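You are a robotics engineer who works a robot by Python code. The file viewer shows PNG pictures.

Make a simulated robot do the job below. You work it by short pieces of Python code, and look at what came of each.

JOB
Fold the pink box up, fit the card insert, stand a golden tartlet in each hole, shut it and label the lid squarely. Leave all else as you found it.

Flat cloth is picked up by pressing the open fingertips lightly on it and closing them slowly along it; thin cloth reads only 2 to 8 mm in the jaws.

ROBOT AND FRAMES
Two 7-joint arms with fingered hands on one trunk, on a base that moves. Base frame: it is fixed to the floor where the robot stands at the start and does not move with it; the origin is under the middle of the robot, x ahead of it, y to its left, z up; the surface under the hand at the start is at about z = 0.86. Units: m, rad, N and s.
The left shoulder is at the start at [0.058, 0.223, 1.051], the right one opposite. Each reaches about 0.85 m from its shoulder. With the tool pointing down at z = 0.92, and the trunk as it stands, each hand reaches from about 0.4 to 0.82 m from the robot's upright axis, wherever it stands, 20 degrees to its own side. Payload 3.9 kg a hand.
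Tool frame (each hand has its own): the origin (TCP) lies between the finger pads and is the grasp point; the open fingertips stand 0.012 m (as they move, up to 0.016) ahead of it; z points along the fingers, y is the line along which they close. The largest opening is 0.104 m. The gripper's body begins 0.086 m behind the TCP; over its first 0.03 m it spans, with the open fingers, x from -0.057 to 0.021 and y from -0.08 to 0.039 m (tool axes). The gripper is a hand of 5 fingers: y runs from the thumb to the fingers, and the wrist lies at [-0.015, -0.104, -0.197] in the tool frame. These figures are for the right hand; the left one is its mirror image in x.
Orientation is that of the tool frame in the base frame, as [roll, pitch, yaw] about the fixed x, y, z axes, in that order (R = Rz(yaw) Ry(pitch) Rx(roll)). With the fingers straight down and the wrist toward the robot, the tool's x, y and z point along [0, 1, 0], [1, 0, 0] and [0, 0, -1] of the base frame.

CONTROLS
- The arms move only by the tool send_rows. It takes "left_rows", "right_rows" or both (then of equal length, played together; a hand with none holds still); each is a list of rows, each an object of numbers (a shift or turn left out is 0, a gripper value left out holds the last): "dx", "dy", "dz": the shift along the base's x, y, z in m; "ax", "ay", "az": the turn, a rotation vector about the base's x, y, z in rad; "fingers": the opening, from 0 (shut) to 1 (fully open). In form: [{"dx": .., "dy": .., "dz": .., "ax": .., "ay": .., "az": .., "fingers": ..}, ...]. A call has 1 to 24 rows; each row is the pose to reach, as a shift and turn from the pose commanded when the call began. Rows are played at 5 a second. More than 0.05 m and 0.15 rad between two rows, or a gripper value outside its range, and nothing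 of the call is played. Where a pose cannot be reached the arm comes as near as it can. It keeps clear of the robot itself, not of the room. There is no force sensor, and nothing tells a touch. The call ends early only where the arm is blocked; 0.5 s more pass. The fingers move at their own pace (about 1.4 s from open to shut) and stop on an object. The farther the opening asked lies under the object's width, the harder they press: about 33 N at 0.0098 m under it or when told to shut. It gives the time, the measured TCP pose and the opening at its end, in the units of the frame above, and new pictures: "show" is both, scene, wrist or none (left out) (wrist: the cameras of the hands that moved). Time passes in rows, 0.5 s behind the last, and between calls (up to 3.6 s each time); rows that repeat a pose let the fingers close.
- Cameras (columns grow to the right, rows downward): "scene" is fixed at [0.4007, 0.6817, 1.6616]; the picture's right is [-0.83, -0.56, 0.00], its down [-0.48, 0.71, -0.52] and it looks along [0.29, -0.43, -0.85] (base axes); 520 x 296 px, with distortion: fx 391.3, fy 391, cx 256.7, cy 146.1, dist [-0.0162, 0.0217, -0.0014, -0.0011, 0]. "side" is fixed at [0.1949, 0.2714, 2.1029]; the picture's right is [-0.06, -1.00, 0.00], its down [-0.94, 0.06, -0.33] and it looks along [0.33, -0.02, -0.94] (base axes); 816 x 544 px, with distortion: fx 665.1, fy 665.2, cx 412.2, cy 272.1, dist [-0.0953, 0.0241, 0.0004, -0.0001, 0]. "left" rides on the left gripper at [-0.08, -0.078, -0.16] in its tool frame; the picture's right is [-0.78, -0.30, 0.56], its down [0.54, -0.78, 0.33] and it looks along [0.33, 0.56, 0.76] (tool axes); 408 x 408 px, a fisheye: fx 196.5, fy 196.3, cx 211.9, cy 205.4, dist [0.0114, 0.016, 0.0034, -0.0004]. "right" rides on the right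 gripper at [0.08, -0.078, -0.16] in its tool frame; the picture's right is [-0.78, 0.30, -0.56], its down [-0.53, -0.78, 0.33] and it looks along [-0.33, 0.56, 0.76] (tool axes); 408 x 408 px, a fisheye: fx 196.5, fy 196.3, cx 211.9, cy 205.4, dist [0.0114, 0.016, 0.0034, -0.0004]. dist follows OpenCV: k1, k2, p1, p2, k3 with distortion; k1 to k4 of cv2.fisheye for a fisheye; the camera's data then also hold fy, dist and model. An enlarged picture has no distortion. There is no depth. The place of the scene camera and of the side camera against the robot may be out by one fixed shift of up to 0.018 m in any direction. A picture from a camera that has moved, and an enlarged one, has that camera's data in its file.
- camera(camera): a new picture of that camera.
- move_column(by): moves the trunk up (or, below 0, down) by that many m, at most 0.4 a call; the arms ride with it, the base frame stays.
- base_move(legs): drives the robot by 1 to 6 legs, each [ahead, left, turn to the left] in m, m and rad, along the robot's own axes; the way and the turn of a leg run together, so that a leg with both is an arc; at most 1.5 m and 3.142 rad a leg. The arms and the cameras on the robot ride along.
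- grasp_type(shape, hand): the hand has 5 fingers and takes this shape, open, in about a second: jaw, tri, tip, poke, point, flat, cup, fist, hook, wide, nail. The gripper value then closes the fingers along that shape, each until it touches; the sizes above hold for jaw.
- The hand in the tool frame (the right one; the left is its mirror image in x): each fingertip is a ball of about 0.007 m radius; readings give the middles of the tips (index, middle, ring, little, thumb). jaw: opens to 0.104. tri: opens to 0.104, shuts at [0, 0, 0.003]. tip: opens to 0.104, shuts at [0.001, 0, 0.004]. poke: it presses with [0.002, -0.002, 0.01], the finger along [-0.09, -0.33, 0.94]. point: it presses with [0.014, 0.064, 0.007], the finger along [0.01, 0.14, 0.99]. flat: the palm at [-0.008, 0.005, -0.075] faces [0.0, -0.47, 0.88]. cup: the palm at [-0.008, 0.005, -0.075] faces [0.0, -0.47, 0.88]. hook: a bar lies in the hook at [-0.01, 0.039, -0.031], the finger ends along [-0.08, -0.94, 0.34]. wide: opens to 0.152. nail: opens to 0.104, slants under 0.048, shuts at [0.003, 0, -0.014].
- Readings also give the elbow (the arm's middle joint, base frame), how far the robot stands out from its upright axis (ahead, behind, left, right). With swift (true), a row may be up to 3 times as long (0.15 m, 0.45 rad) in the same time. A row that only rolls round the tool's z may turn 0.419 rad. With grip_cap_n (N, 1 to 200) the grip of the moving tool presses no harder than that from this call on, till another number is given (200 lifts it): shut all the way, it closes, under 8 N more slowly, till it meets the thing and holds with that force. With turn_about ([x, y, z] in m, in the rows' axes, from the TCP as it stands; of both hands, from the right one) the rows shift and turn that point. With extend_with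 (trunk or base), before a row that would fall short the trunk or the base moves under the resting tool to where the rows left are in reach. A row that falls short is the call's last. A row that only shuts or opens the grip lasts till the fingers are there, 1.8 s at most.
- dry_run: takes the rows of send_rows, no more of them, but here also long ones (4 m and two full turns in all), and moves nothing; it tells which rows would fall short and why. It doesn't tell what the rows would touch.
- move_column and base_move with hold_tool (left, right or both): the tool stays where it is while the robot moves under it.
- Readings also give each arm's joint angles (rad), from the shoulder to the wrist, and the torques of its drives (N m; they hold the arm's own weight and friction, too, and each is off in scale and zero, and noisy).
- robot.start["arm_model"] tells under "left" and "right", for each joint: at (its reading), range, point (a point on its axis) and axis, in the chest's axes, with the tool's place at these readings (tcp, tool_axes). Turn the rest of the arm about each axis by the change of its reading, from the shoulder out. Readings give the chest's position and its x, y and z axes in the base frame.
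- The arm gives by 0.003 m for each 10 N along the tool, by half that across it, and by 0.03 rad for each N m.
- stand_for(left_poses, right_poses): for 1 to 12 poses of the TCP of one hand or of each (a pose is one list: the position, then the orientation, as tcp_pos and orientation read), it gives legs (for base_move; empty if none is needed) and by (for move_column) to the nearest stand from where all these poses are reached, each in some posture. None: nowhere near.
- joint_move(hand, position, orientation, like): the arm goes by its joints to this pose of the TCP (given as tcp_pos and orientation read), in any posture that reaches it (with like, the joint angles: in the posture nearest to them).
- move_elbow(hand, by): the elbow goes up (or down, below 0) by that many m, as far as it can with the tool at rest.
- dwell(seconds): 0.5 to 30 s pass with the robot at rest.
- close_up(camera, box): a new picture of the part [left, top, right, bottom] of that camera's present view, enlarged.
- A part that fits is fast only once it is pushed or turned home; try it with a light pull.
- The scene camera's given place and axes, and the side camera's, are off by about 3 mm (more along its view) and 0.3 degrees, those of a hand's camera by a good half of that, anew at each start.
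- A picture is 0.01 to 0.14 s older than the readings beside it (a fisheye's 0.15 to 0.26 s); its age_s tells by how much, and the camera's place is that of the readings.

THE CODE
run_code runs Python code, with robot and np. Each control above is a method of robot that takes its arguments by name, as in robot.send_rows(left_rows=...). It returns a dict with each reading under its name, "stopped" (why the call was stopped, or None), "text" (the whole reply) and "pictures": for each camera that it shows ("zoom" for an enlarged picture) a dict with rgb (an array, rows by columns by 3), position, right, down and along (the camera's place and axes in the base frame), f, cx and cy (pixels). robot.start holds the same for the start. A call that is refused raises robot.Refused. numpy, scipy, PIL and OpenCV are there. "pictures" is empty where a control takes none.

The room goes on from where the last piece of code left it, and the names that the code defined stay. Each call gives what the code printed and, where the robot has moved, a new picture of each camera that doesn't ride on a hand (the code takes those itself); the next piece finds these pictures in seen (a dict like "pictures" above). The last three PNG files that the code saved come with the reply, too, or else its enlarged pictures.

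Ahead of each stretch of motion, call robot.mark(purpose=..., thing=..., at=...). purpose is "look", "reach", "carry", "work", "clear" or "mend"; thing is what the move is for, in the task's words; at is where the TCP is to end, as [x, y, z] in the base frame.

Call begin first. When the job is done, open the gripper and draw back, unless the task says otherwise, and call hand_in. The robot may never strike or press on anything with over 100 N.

Request:
begin()

```text
The code runs in /workdir/runs/start0.
t: 0.0
left_tcp_pos: [0.4029, 0.4526, 1.0016]
left_orientation: [-3.14, 0.0, 1.573]
left_width: 0.1034
left_shape: jaw
left_fingertips: [[-0.006, 0.0577, 0.0031], [0.0112, 0.0585, 0.0037], [0.0278, 0.0603, -0.0003], [0.0431, 0.0564, -0.0193], [0.0001, -0.0588, 0.0017]]
left_joint angles: [0.883, 1.873, -0.387, 2.007, 1.726, -1.168, 0.335]
left_joint torques: [3.57, 11.08, 5.92, -2.8, -0.22, 0.59, -0.08]
left_elbow: [0.0137, 0.5397, 1.131]
right_tcp_pos: [0.4313, 0.0666, 1.0317]
right_orientation: [-3.14, 0.0, 1.57]
right_width: 0.1034
right_shape: jaw
right_fingertips: [[0.0061, 0.0585, 0.003], [-0.0107, 0.0586, 0.0039], [-0.0279, 0.0593, 0.0001], [-0.0428, 0.0577, -0.0193], [0.0001, -0.0589, 0.002]]
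right_joint angles: [2.243, 0.15, -1.484, 1.803, -1.691, 1.665, -1.501]
right_joint torques: [13.44, 1.77, 6.23, -2.11, -0.95, 0.18, 0.11]
right_elbow: [0.3432, -0.2541, 1.2109]
trunk travel left (down, up): [-0.175, 0.216]
robot x, y, heading: [-0.0035, -0.0001, 0.001]
stands out: [0.508, 0.424, 0.611, 0.305]
chest position: [0.0191, 0.002, 1.0568]
chest axes: [[0.9859, -0.0004, -0.1674], [0.0, 1.0, -0.0023], [0.1674, 0.0022, 0.9859]]
at 0 s; pictures: scene, side
```

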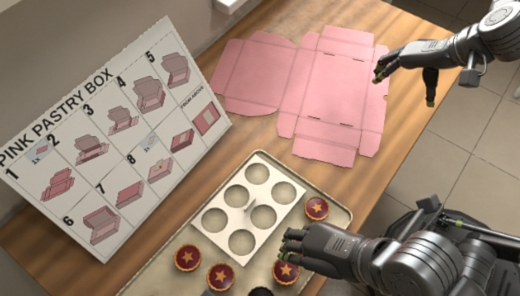

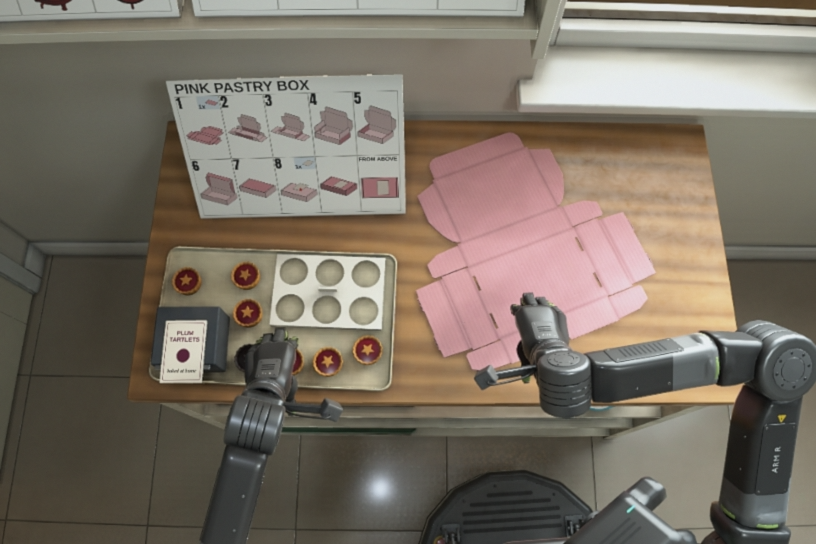

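```python
from PIL import Image
import cv2, json
def save(p,name):
    Image.fromarray(np.asarray(p['rgb']).astype(np.uint8)).save(name)
print(robot.start.keys())
for k,v in robot.start['pictures'].items(): print(k,{a:(b if a!='rgb' else b.shape) for a,b in v.items()})
print(robot.start['arm_model'])
r=robot.close_up(camera='side',box=[160,70,410,225]); save(r['pictures']['zoom'],'a.png'); print({a:(b if a!='rgb' else b.shape) for a,b in r['pictures']['zoom'].items()})
r=robot.close_up(camera='side',box=[400,120,670,390]); save(r['pictures']['zoom'],'b.png')
r=robot.close_up(camera='side',box=[140,230,410,410]); save(r['pictures']['zoom'],'c.png')
```

```text
dict_keys(['stopped', 'text', 't', 'left_tcp_pos', 'left_orientation', 'left_width', 'left_shape', 'left_fingertips', 'left_joint angles', 'left_joint torques', 'left_elbow', 'right_tcp_pos', 'right_orientation', 'right_width', 'right_shape', 'right_fingertips', 'right_joint angles', 'right_joint torques', 'right_elbow', 'trunk travel left (down, up)', 'robot x, y, heading', 'stands out', 'chest position', 'chest axes', 'pictures', 'arm_model'])
scene {'position': array([0.4007, 0.6817, 1.6616]), 'right': array([-0.8306, -0.5568,  0.    ]), 'down': array([-0.4755,  0.7093, -0.5203]), 'along': array([ 0.2897, -0.4322, -0.854 ]), 'f': 391.3, 'cx': 256.7, 'cy': 146.1, 'fy': 391.0, 'dist': array([-0.0162,  0.0217, -0.0014, -0.0011,  0.    ]), 'model': 'radial', 'age_s': 0.06, 'rgb': (296, 520, 3)}
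right {'position': array([0.3535, 0.1469, 1.1935]), 'right': array([ 0.2975, -0.7754,  0.557 ]), 'down': array([-0.777 , -0.5356, -0.3308]), 'along': array([ 0.5549, -0.3343, -0.7618]), 'f': 196.5, 'cx': 211.9, 'cy': 205.4, 'fy': 196.3, 'dist': array([ 0.0114,  0.016 ,  0.0034, -0.0004]), 'model': 'fisheye', 'age_s': 0.207, 'rgb': (408, 408, 3)}
left {'position': array([0.3264, 0.3719, 1.1614]), 'right': array([-0.2963, -0.7767, -0.5558]), 'down': array([-0.7767,  0.5346, -0.333 ]), 'along': array([ 0.5558,  0.3331, -0.7617]), 'f': 196.5, 'cx': 211.9, 'cy': 205.4, 'fy': 196.3, 'dist': array([ 0.0114,  0.016 ,  0.0034, -0.0004]), 'model': 'fisheye', 'age_s': 0.183, 'rgb': (408, 408, 3)}
side {'position': array([0.1949, 0.2714, 2.1029]), 'right': array([-0.0587, -0.9983,  0.    ]), 'down': array([-0.9414,  0.0553, -0.3327]), 'along': array([ 0.3322, -0.0195, -0.943 ]), 'f': 665.1, 'cx': 412.2, 'cy': 272.1, 'fy': 665.2, 'dist': array([-0.0953,  0.0241,  0.0004, -0.0001,  0.    ]), 'model': 'radial', 'age_s': 0.083, 'rgb': (544, 816, 3)}
{'left': {'at': [0.88279, 1.87274, -0.38729, 2.00783, 1.72561, -1.16675, 0.33598], 'range': [[-1.15192, 2.96706], [-0.40143, 2.56563], [-2.56563, 2.56563], [0.03491, 2.51327], [-2.86234, 2.86234], [-2.00713, 2.00713], [-3.00197, 3.00197]], 'point': [[0.039, 0.1511, 0.0008], [0.0389, 0.2207, 0.001], [0.0163, 0.3144, 0.0197], [-0.0192, 0.5355, 0.0732], [0.0693, 0.5244, 0.1157], [0.2507, 0.4621, 0.1899], [0.2907, 0.4623, 0.1522]], 'axis': [[0.0004, -1.0, -0.0022], [0.6343, -0.0015, 0.7731], [0.2302, -0.9543, -0.1908], [0.4438, 0.2774, -0.8521], [-0.8821, 0.3029, -0.3608], [-0.2245, -0.9436, -0.2433], [-0.7276, -0.0037, 0.686]], 'slides': [False, False, False, False, False, False, False], 'tcp': [0.3869, 0.448, 0.013], 'tool_axes': [[-0.0017, 1.0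, 0.0036], [0.9858, 0.0011, 0.1682], [0.1682, 0.0038, -0.9857]]}, 'right': {'at': [2.24362, 0.1508, -1.48353, 1.80223, -1.6907, 1.66487, -1.50151], 'range': [[-1.15192, 2.96706], [-0.40143, 2.56563], [-2.56563, 2.56563], [0.03491, 2.51327], [-2.86234, 2.86234], [-2.00713, 2.00713], [-3.00197, 3.00197]], 'point': [[0.0391, -0.1559, 0.0002], [0.0391, -0.2254, 0.0], [0.115, -0.2403, 0.0606], [0.2935, -0.2553, 0.2052], [0.2975, -0.1577, 0.2197], [0.2735, 0.0465, 0.2234], [0.3135, 0.0467, 0.1856]], 'axis': [[0.0004, -1.0, -0.0022], [0.6238, 0.002, -0.7816], [0.7727, -0.1513, 0.6164], [-0.6317, -0.0882, 0.7702], [-0.1167, 0.993, 0.018], [-0.6853, -0.0674, -0.7251], [0.7266, 0.0032, -0.687]], 'slides': [False, False, False, False, False, False, False], 'tcp': [0.4094, 0.0623, 0.0464], 'tool_axes': [[-0.0011, 1.0, 0.0036], [0.986, 0.0005, 0.1668], [0.1668, 0.0037, -0.986]]}}
{'position': array([0.1949, 0.2714, 2.1029]), 'right': array([-0.0587, -0.9983,  0.    ]), 'down': array([-0.9414,  0.0553, -0.3327]), 'along': array([ 0.3322, -0.0195, -0.943 ]), 'f': 2122.5, 'cx': 822.9, 'cy': 675.9, 'age_s': 0.083, 'rgb': (542, 816, 3)}
at 0 s; pictures: a.png, b.png, c.png
```

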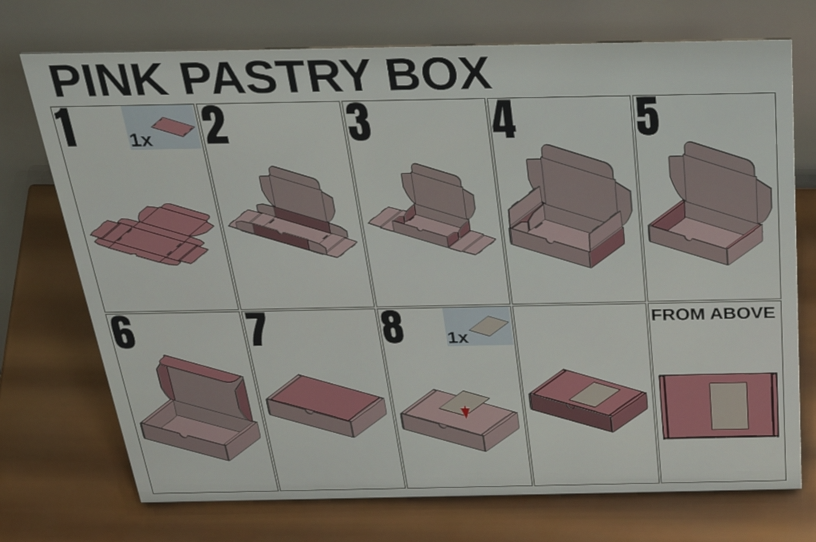

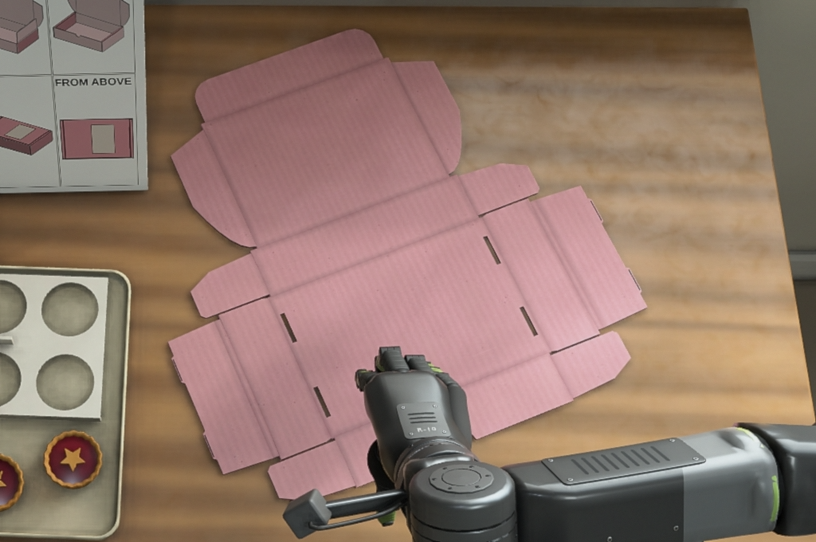

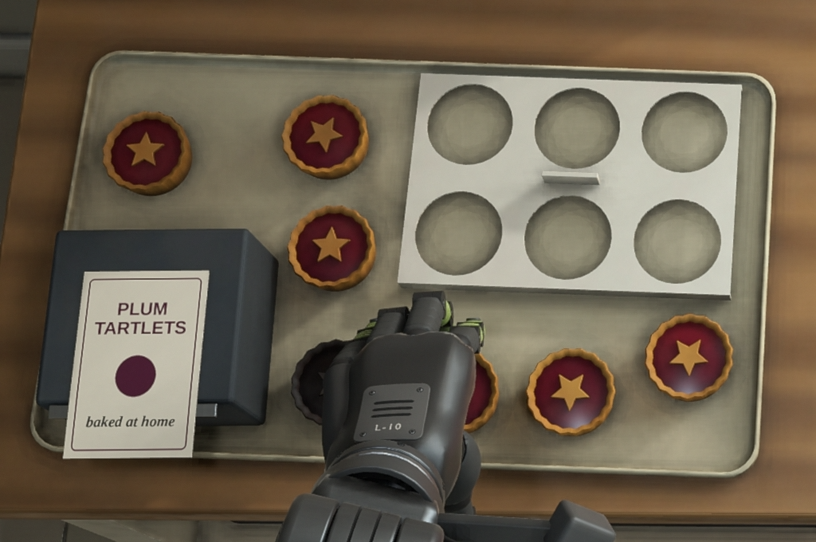

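```python
r=robot.close_up(camera='side',box=[178,92,290,160]); save(r['pictures']['zoom'],'a.png')
r=robot.close_up(camera='side',box=[290,90,405,160]); save(r['pictures']['zoom'],'b.png')
r=robot.close_up(camera='side',box=[188,152,300,215]); save(r['pictures']['zoom'],'c.png')
```

```text
at 0 s; pictures: a.png, b.png, c.png
```

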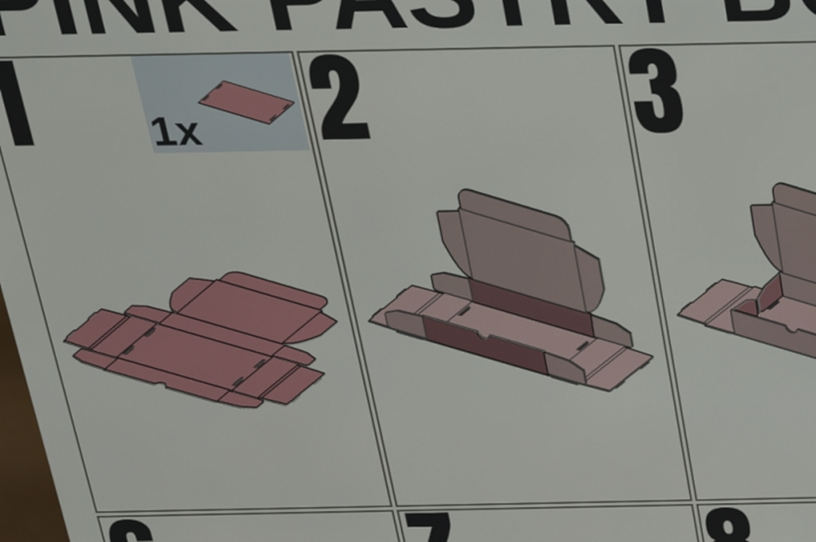

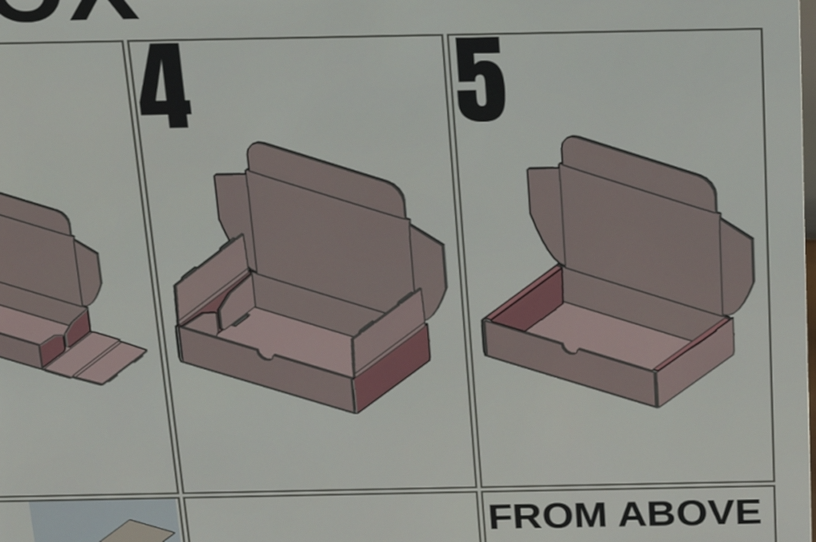

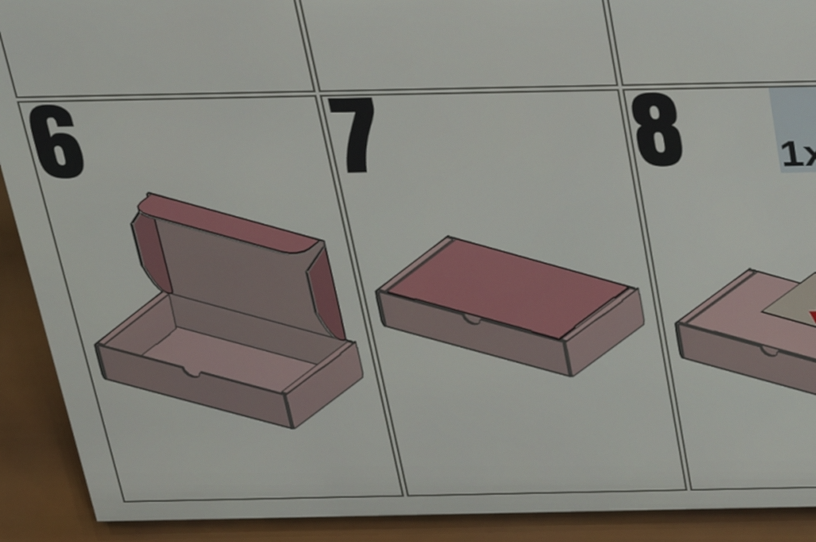

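```python
r=robot.close_up(camera='side',box=[300,150,405,215]); save(r['pictures']['zoom'],'a.png')
r=robot.close_up(camera='scene',box=[20,40,230,250]); save(r['pictures']['zoom'],'b.png')
r=robot.close_up(camera='scene',box=[150,140,370,296]); save(r['pictures']['zoom'],'c.png')
```

```text
at 0 s; pictures: a.png, b.png, c.png
```

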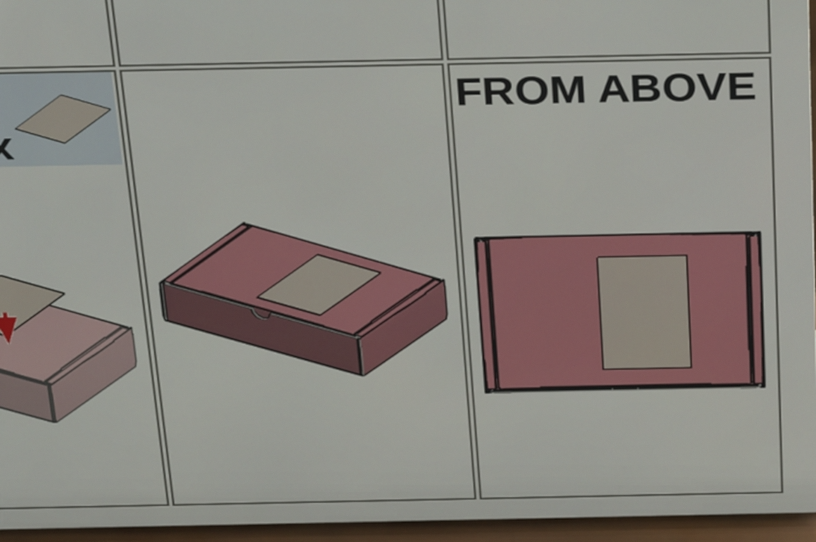

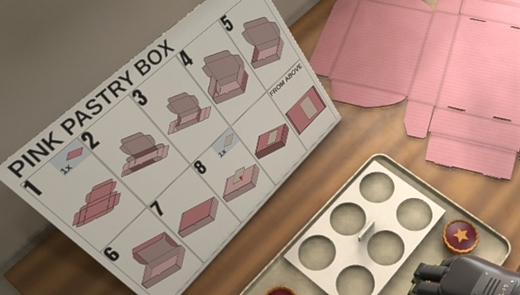

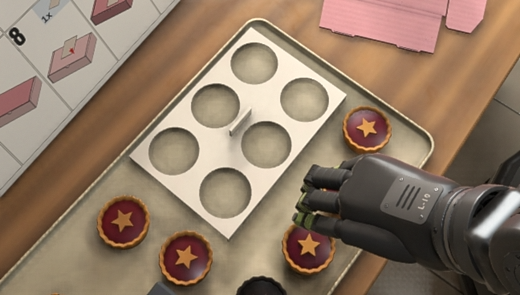

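```python
r=robot.camera(camera='left'); Image.fromarray(r['pictures']['left']['rgb']).resize((816,816),Image.LANCZOS).save('a.png')
r=robot.camera(camera='right'); Image.fromarray(r['pictures']['right']['rgb']).resize((816,816),Image.LANCZOS).save('b.png')
r=robot.close_up(camera='scene',box=[200,15,420,175]); save(r['pictures']['zoom'],'c.png')
```

```text
at 0 s; pictures: a.png, b.png, c.png
```

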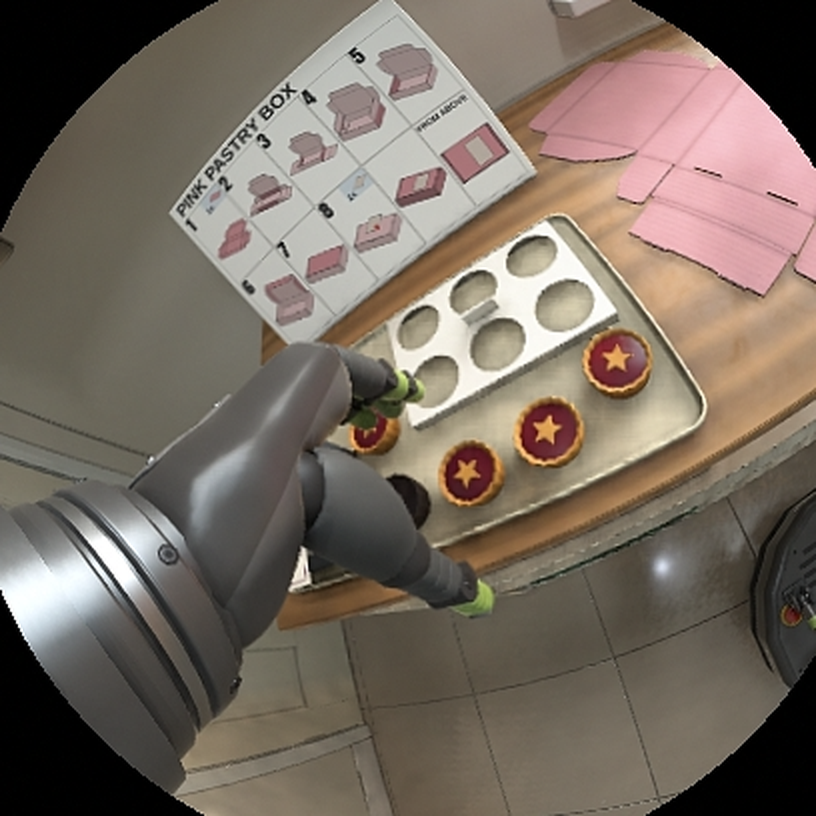

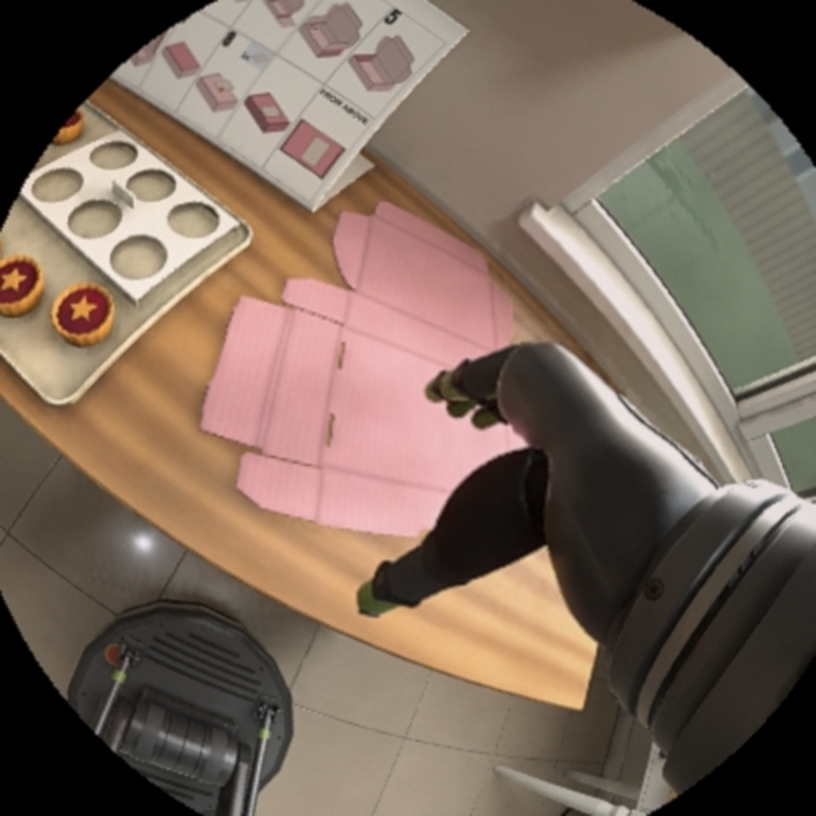

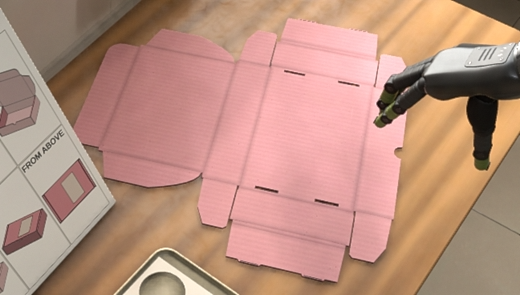

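```python
from scipy.spatial.transform import Rotation as Rot
from PIL import ImageDraw
np.set_printoptions(precision=4,suppress=True,linewidth=160)
OFF={'scene':np.zeros(3),'side':np.zeros(3)}
def camR(p): 
    M=np.array([p['right'],p['down'],p['along']],float)
    U,S,Vt=np.linalg.svd(M); return U@Vt
def proj(p,X,off=None):
    X=np.atleast_2d(np.asarray(X,float)); pos=np.array(p['position'])+(0 if off is None else off)
    c=(X-pos)@camR(p).T
    f=p['f']; fy=p.get('fy',f); d=p.get('dist',None); m=p.get('model',None)
    if m=='fisheye':
        r=np.hypot(c[:,0],c[:,1]); th=np.arctan2(r,c[:,2])
        td=th*(1+d[0]*th**2+d[1]*th**4+d[2]*th**6+d[3]*th**8)
        x=c[:,0]/np.maximum(r,1e-12)*td; y=c[:,1]/np.maximum(r,1e-12)*td
    else:
        x=c[:,0]/c[:,2]; y=c[:,1]/c[:,2]
        if d is not None:
            r2=x*x+y*y; k=1+d[0]*r2+d[1]*r2**2+d[4]*r2**3
            x,y=x*k+2*d[2]*x*y+d[3]*(r2+2*x*x), y*k+d[2]*(r2+2*y*y)+2*d[3]*x*y
    return np.stack([x*f+p['cx'],y*fy+p['cy']],1)
def ray(p,uv):
    uv=np.atleast_2d(np.asarray(uv,float)); f=p['f']; fy=p.get('fy',f); d=p.get('dist',None); m=p.get('model',None)
    x=(uv[:,0]-p['cx'])/f; y=(uv[:,1]-p['cy'])/fy
    if m=='fisheye':
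        td=np.hypot(x,y); th=td.copy()
        for i in range(30): th=td/(1+d[0]*th**2+d[1]*th**4+d[2]*th**6+d[3]*th**8)
        s=np.sin(th)/np.maximum(td,1e-12); c=np.stack([x*s,y*s,np.cos(th)],1)
    else:
        if d is not None:
            x0,y0=x.copy(),y.copy()
            for i in range(30):
                r2=x*x+y*y; k=1+d[0]*r2+d[1]*r2**2+d[4]*r2**3
                x,y=(x0-2*d[2]*x*y-d[3]*(r2+2*x*x))/k,(y0-d[2]*(r2+2*y*y)-2*d[3]*x*y)/k
        c=np.stack([x,y,np.ones_like(x)],1); c/=np.linalg.norm(c,axis=1)[:,None]
    return c@camR(p)
def onz(p,uv,z,off=None):
    d=ray(p,uv); pos=np.array(p['position'])+(0 if off is None else off)
    return pos+d*((z-pos[2])/d[:,2])[:,None]
def tri(obs):
    A=np.zeros((3,3));b=np.zeros(3);L=[]
    for o in obs:
        p,uv=o[0],o[1]; off=o[2] if len(o)>2 else 0
        d=ray(p,uv)[0]; pos=np.array(p['position'])+off; M=np.eye(3)-np.outer(d,d); A+=M; b+=M@pos; L.append((M,pos))
    X=np.linalg.solve(A,b); return X,[np.linalg.norm(M@(X-pos)) for M,pos in L]
def rect(p,org,eu,ev,ur,vr,res=0.0005,off=None,grid=None):
    # image with +u to the right, +v up
    us=np.arange(ur[0],ur[1],res); vs=np.arange(vr[1],vr[0],-res)
    U,V=np.meshgrid(us,vs); X=np.asarray(org)+U[...,None]*np.asarray(eu)+V[...,None]*np.asarray(ev)
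    uv=proj(p,X.reshape(-1,3),off).reshape(U.shape+(2,)).astype(np.float32)
    im=cv2.remap(np.asarray(p['rgb']),uv[...,0],uv[...,1],cv2.INTER_CUBIC)
    if grid:
        im=np.ascontiguousarray(im)
        for g in np.arange(np.ceil(ur[0]/grid)*grid,ur[1],grid):
            c=int(round((g-ur[0])/res)); cv2.line(im,(c,0),(c,8),(255,255,0),1); cv2.putText(im,'%d'%round(g*1000),(c-12,20),0,0.35,(255,255,0),1)
            for h in np.arange(np.ceil(vr[0]/grid)*grid,vr[1],grid):
                cv2.circle(im,(c,int(round((vr[1]-h)/res))),1,(0,255,255),-1)
        for h in np.arange(np.ceil(vr[0]/grid)*grid,vr[1],grid):
            c=int(round((vr[1]-h)/res)); cv2.putText(im,'%d'%round(h*1000),(2,c+4),0,0.35,(255,255,0),1)
    return im
S0=robot.start['pictures']
Zs=robot.close_up(camera='side',box=[400,120,670,390])['pictures']['zoom']
Zc=robot.close_up(camera='scene',box=[200,15,420,175])['pictures']['zoom']
for n,p in (('a',Zs),('b',Zc),('c',S0['right'])):
    Image.fromarray(rect(p,[0,0,0.86],[0,-1,0],[1,0,0],(-0.28,0.28),(0.34,0.92),0.0006,grid=0.05)).save(n+'.png')
```

```text
at 0 s; pictures: a.png, b.png, c.png
```

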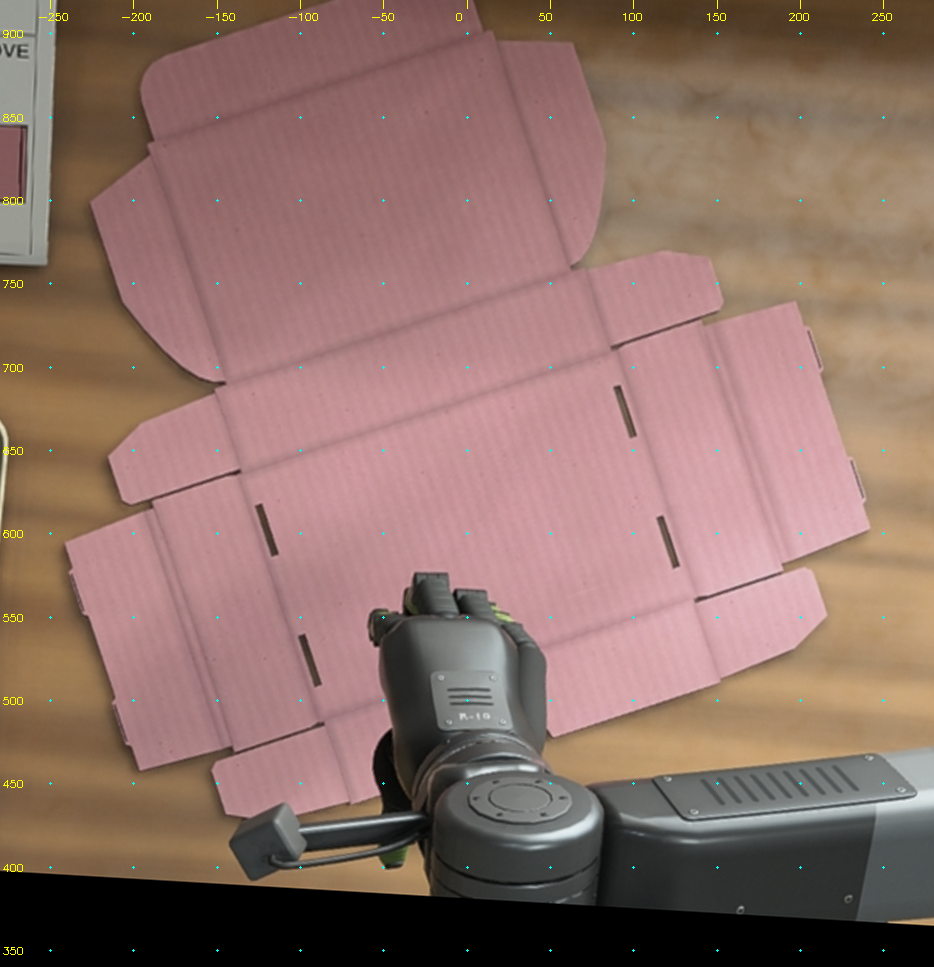

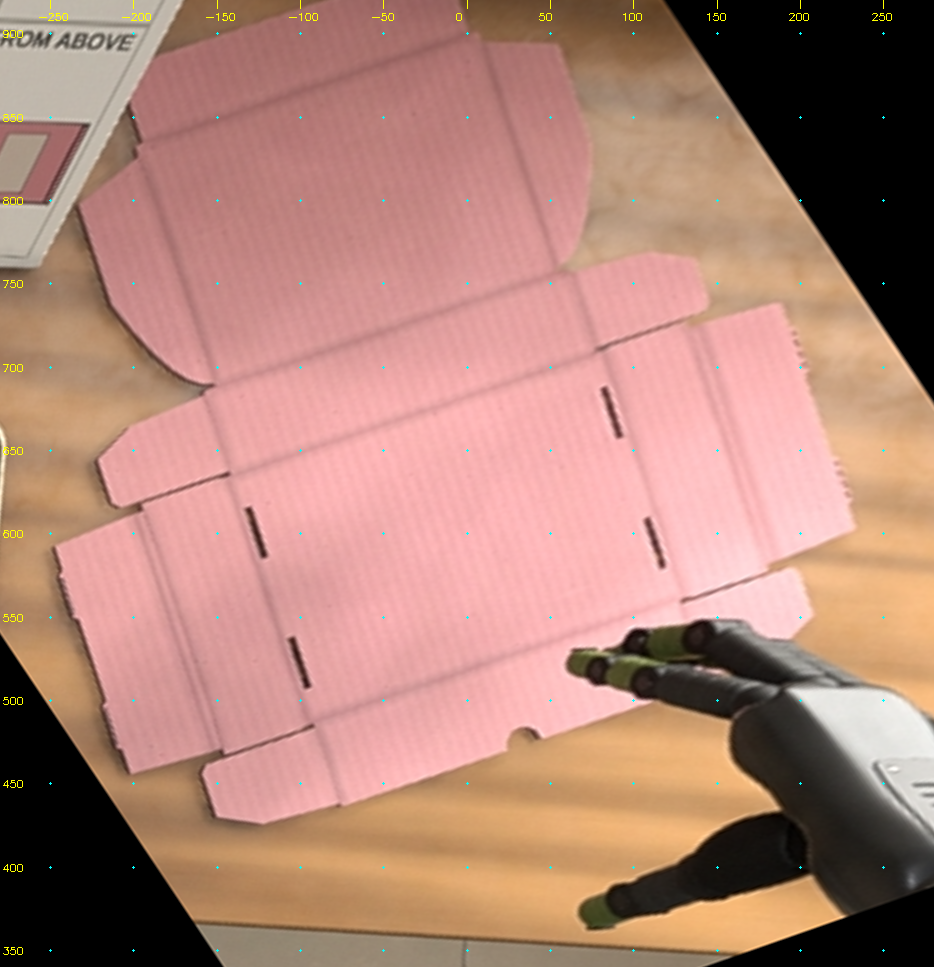

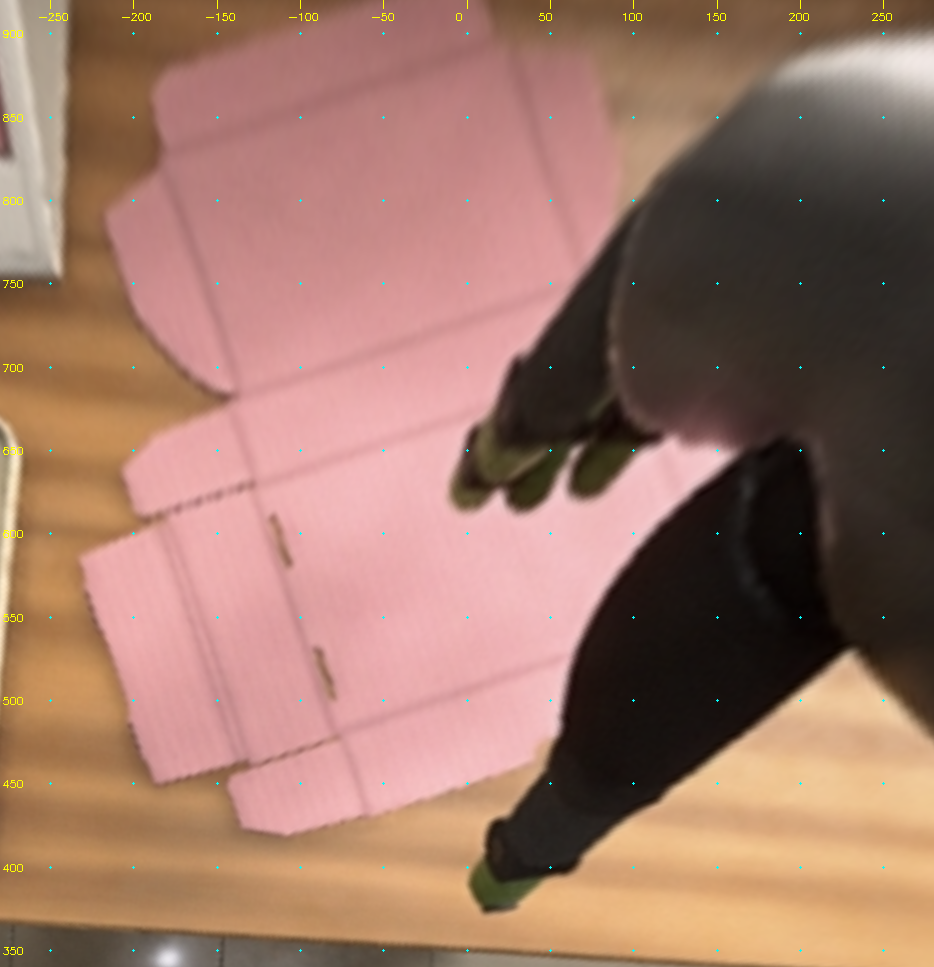

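```python
SZ={'side':(816,544),'scene':(520,296),'left':(408,408),'right':(408,408)}
def cur(cam): return robot.camera(camera=cam)['pictures'][cam]
def zoom_at(cam,X,half,base=None):
    base=base or cur(cam); u,v=proj(base,X)[0]; W,H=SZ[cam]; hw=half; hh=half*H/W
    l=max(0,min(W-2*hw,u-hw)); t=max(0,min(H-2*hh,v-hh))
    z=robot.close_up(camera=cam,box=[int(l),int(t),int(l+2*hw),int(t+2*hh)])['pictures']['zoom']; z['cam']=cam
    return z
def mont(ims,name,cols=3,h=None):
    ims=[np.asarray(i['rgb'] if isinstance(i,dict) else i) for i in ims]
    if h: ims=[cv2.resize(i,(int(i.shape[1]*h/i.shape[0]),h),interpolation=cv2.INTER_CUBIC) for i in ims]
    H=max(i.shape[0] for i in ims); W=max(i.shape[1] for i in ims); rows=(len(ims)+cols-1)//cols
    M=np.zeros((rows*H,cols*W,3),np.uint8)
    for k,i in enumerate(ims): M[k//cols*H:k//cols*H+i.shape[0],k%cols*W:k%cols*W+i.shape[1]]=i
    Image.fromarray(M).save(name)
stars_px=[(186,280),(246,275),(247,312),(328,362),(367,350)]
stars=onz(S0['side'],stars_px,0.885); print(stars)
stars=np.vstack([stars,[0.425,0.455,0.885]])
stars[5]=onz(S0['scene'],[(287,269)],0.885)[0]; print(stars[5])
obs=[];ims=[]
def findblob(z,X,kind,rad):
    im=z['rgb'].astype(float); u,v=proj(z,X)[0]
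    if kind=='star':
        hsv=cv2.cvtColor(z['rgb'],cv2.COLOR_RGB2HSV)
        m=((hsv[...,0]>8)&(hsv[...,0]<28)&(hsv[...,1]>70)&(hsv[...,2]>90)).astype(np.uint8)
    else:
        g=im[...,0]; bg=cv2.medianBlur(z['rgb'][...,2],51).astype(float); m=(im[...,2]<bg*0.72).astype(np.uint8)
    n,lab,st,cen=cv2.connectedComponentsWithStats(m)
    best=None
    for i in range(1,n):
        if st[i,4]<60: continue
        if kind=='star' and (st[i,2]>rad*2.2 or st[i,3]>rad*2.2): continue
        d=np.hypot(cen[i,0]-u,cen[i,1]-v)
        if best is None or d<best[0]: best=(d,cen[i],st[i])
    return best
for cam,half in (('side',68),('scene',44),('left',34),('right',34)):
    for k,X in enumerate(stars):
        u,v=proj(S0[cam],X)[0]; W,H=SZ[cam]
        if not(5<u<W-5 and 5<v<H-5): continue
        z=zoom_at(cam,X,half,S0[cam]); dist=np.linalg.norm(X-z['position']); rad=0.016/dist*z['f']
        b=findblob(z,X,'star',rad)
        im=z['rgb'].copy()
        if b is not None and b[0]<rad*2:
            obs.append((cam,'s%d'%k,z,b[1])); cv2.circle(im,tuple(np.round(b[1]).astype(int)),3,(0,255,0),-1)
            u,v=b[1].astype(int); r=int(rad*2.2); im=im[max(0,v-r):v+r,max(0,u-r):u+r]; im=cv2.resize(im,(200,200)); cv2.putText(im,'%s %d'%(cam,k),(5,15),0,0.5,(255,255,255),1); ims.append(im)
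mont(ims,'a.png',6)
```

```text
[[0.6336 0.6886 0.885 ]
 [0.637  0.5701 0.885 ]
 [0.5617 0.5664 0.885 ]
 [0.4562 0.4128 0.885 ]
 [0.4749 0.3395 0.885 ]]
[0.4581 0.4896 0.885 ]
at 0 s; pictures: a.png
```

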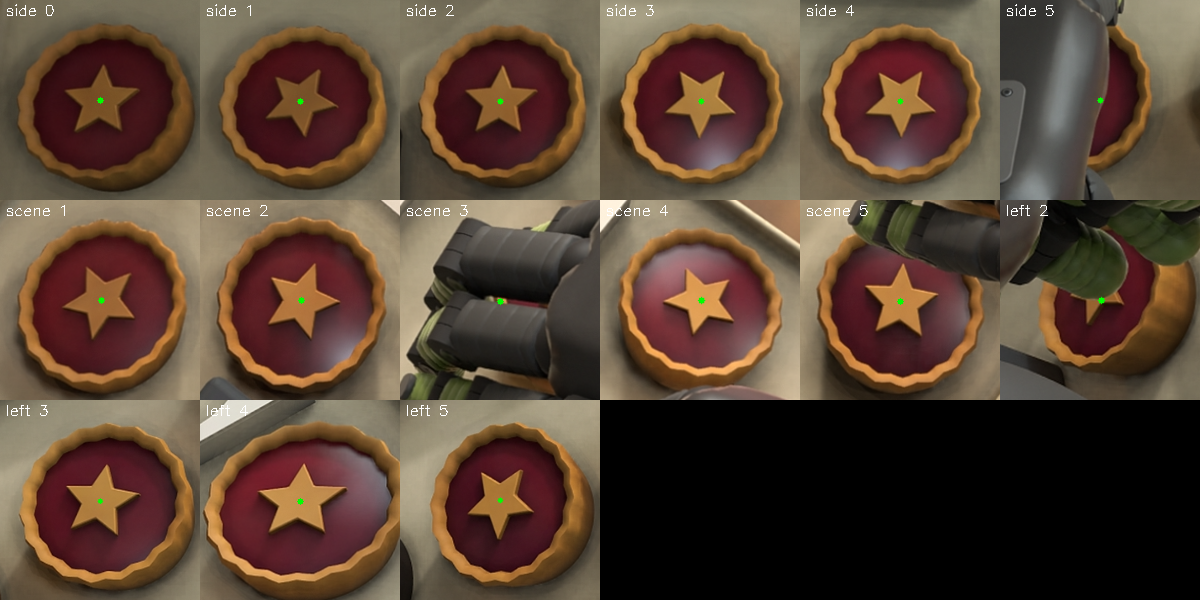

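```python
obs=[o for o in obs if (o[0],o[1]) not in (('side','s5'),('scene','s3'),('left','s2'))]
zr=robot.close_up(camera='right',box=[0,110,80,190])['pictures']['zoom']; print({a:(b if a!='rgb' else b.shape) for a,b in zr.items()})
zr2=robot.close_up(camera='right',box=[90,130,200,270])['pictures']['zoom']
zl=robot.close_up(camera='left',box=[300,60,408,160])['pictures']['zoom']
mont([zr,zr2,zl],'a.png',3,h=600)
print(zr2['rgb'].shape,zl['rgb'].shape)
```

```text
{'position': array([0.3535, 0.1469, 1.1935]), 'right': array([ 0.2975, -0.7754,  0.557 ]), 'down': array([-0.777 , -0.5356, -0.3308]), 'along': array([ 0.5549, -0.3343, -0.7618]), 'f': 198.8, 'cx': 426.1, 'cy': 426.1, 'age_s': 0.207, 'rgb': (408, 408, 3)}
(408, 408, 3) (408, 408, 3)
at 0 s; pictures: a.png
```

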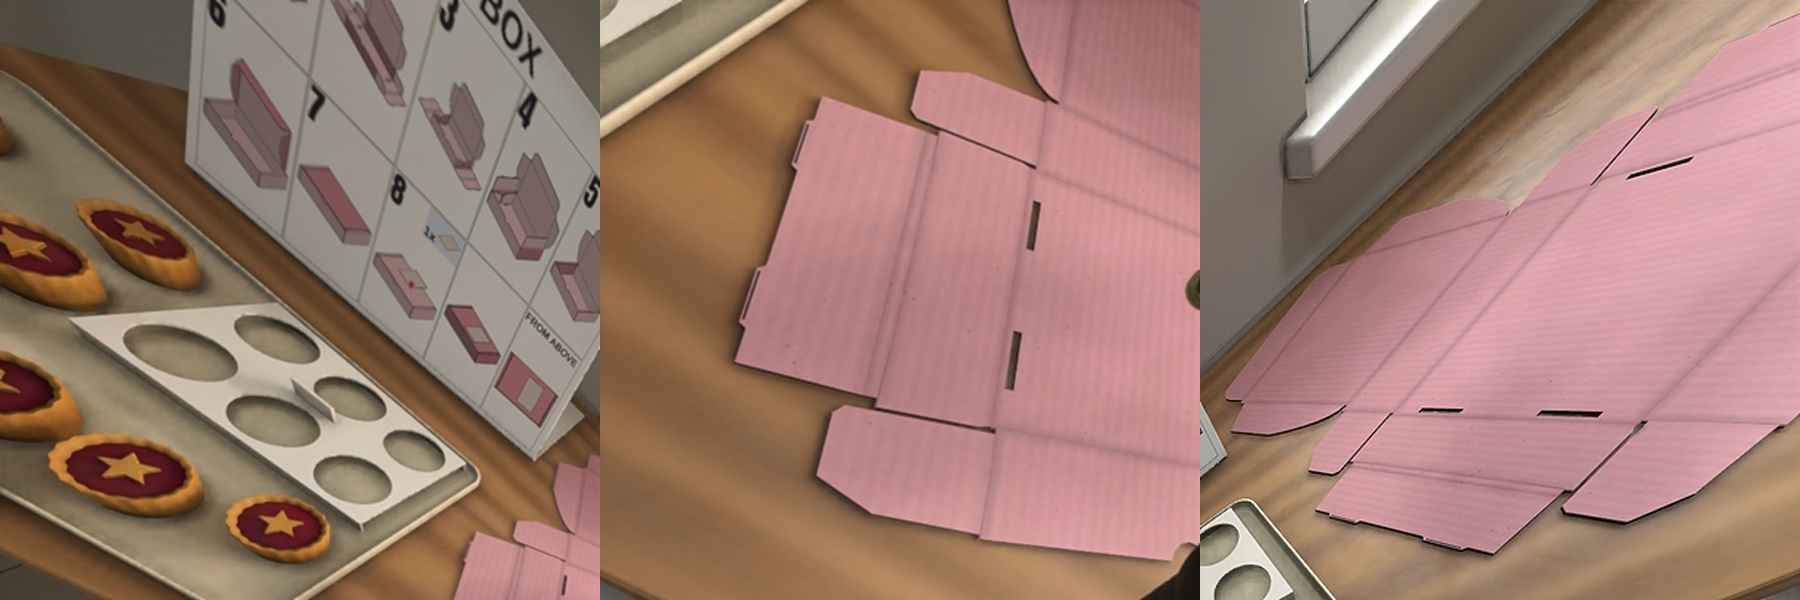

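```python
CAL={c:(np.zeros(3),np.zeros(3)) for c in SZ}   # (shift, rotvec); hand cams: in camera axes
def fix(p,cam):
    q=dict(p); s,rv=CAL[cam]; R=camR(p)
    if cam in('left','right'):
        q['position']=np.array(p['position'])+s@R; R2=Rot.from_rotvec(rv@R).apply(R)
    else:
        q['position']=np.array(p['position'])+s; R2=Rot.from_rotvec(rv).apply(R)
    q['right'],q['down'],q['along']=R2; q['cam']=cam
    return q
def ortho(cam,org,eu,ev,ur,vr,res=0.0005,mag=4,raw=False):
    base=cur(cam); W,H=SZ[cam]; fx=(lambda p:p) if raw else (lambda p:fix(p,cam))
    us=np.arange(ur[0],ur[1],res); vs=np.arange(vr[1],vr[0],-res)
    U,V=np.meshgrid(us,vs); X=(np.asarray(org)+U[...,None]*np.asarray(eu)+V[...,None]*np.asarray(ev)).reshape(-1,3)
    uv=proj(fx(base),X); out=np.zeros((len(X),3),np.uint8)
    ok=(uv[:,0]>=0)&(uv[:,0]<W)&(uv[:,1]>=0)&(uv[:,1]<H)
    if not ok.any(): return out.reshape(U.shape+(3,))
    m=uv.reshape(U.shape+(2,)).astype(np.float32)
    out=cv2.remap(base['rgb'],m[...,0],m[...,1],cv2.INTER_CUBIC).reshape(-1,3)
    tw,th=int(W/mag),int(H/mag); l0,t0=uv[ok].min(0); l1,t1=uv[ok].max(0)
    for l in np.arange(l0-3,l1,tw-8):
        for t in np.arange(t0-3,t1,th-8):
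            l_=int(max(0,min(W-tw,l))); t_=int(max(0,min(H-th,t)))
            sel=ok&(uv[:,0]>=l_)&(uv[:,0]<l_+tw)&(uv[:,1]>=t_)&(uv[:,1]<t_+th)
            if not sel.any(): continue
            try: z=fx(robot.close_up(camera=cam,box=[l_,t_,l_+tw,t_+th])['pictures']['zoom'])
            except robot.Refused as e: continue
            w=proj(z,X); h_,w_=z['rgb'].shape[:2]
            sel&=(w[:,0]>=2)&(w[:,0]<w_-3)&(w[:,1]>=2)&(w[:,1]<h_-3)
            m=w.reshape(U.shape+(2,)).astype(np.float32)
            im=cv2.remap(z['rgb'],m[...,0],m[...,1],cv2.INTER_CUBIC).reshape(-1,3); out[sel]=im[sel]
    return out.reshape(U.shape+(3,))
def gridon(im,ur,vr,res,grid,col=(255,255,0)):
    im=np.ascontiguousarray(im).copy()
    for g in np.arange(np.ceil(ur[0]/grid)*grid,ur[1],grid):
        c=int(round((g-ur[0])/res)); cv2.putText(im,'%d'%round(g*1000),(c-12,12),0,0.35,col,1)
        for h in np.arange(np.ceil(vr[0]/grid)*grid,vr[1],grid):
            cv2.circle(im,(c,int(round((vr[1]-h)/res))),1,(0,255,255),-1)
    for h in np.arange(np.ceil(vr[0]/grid)*grid,vr[1],grid):
        c=int(round((vr[1]-h)/res)); cv2.putText(im,'%d'%round(h*1000),(2,c+4),0,0.35,col,1)
    return im
import time; t0=time.time()
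UR,VR=(-0.28,0.28),(0.40,0.96)
O={c:ortho(c,[0,0,0.86],[0,-1,0],[1,0,0],UR,VR,0.0005,mag=5,raw=True) for c in SZ}
print(time.time()-t0)
for n,c in zip('abc',('side','left','right')): Image.fromarray(gridon(O[c],UR,VR,0.0005,0.05)).save(n+'.png')
```

```text
51.79638719558716
at 0 s; pictures: a.png, b.png, c.png
```

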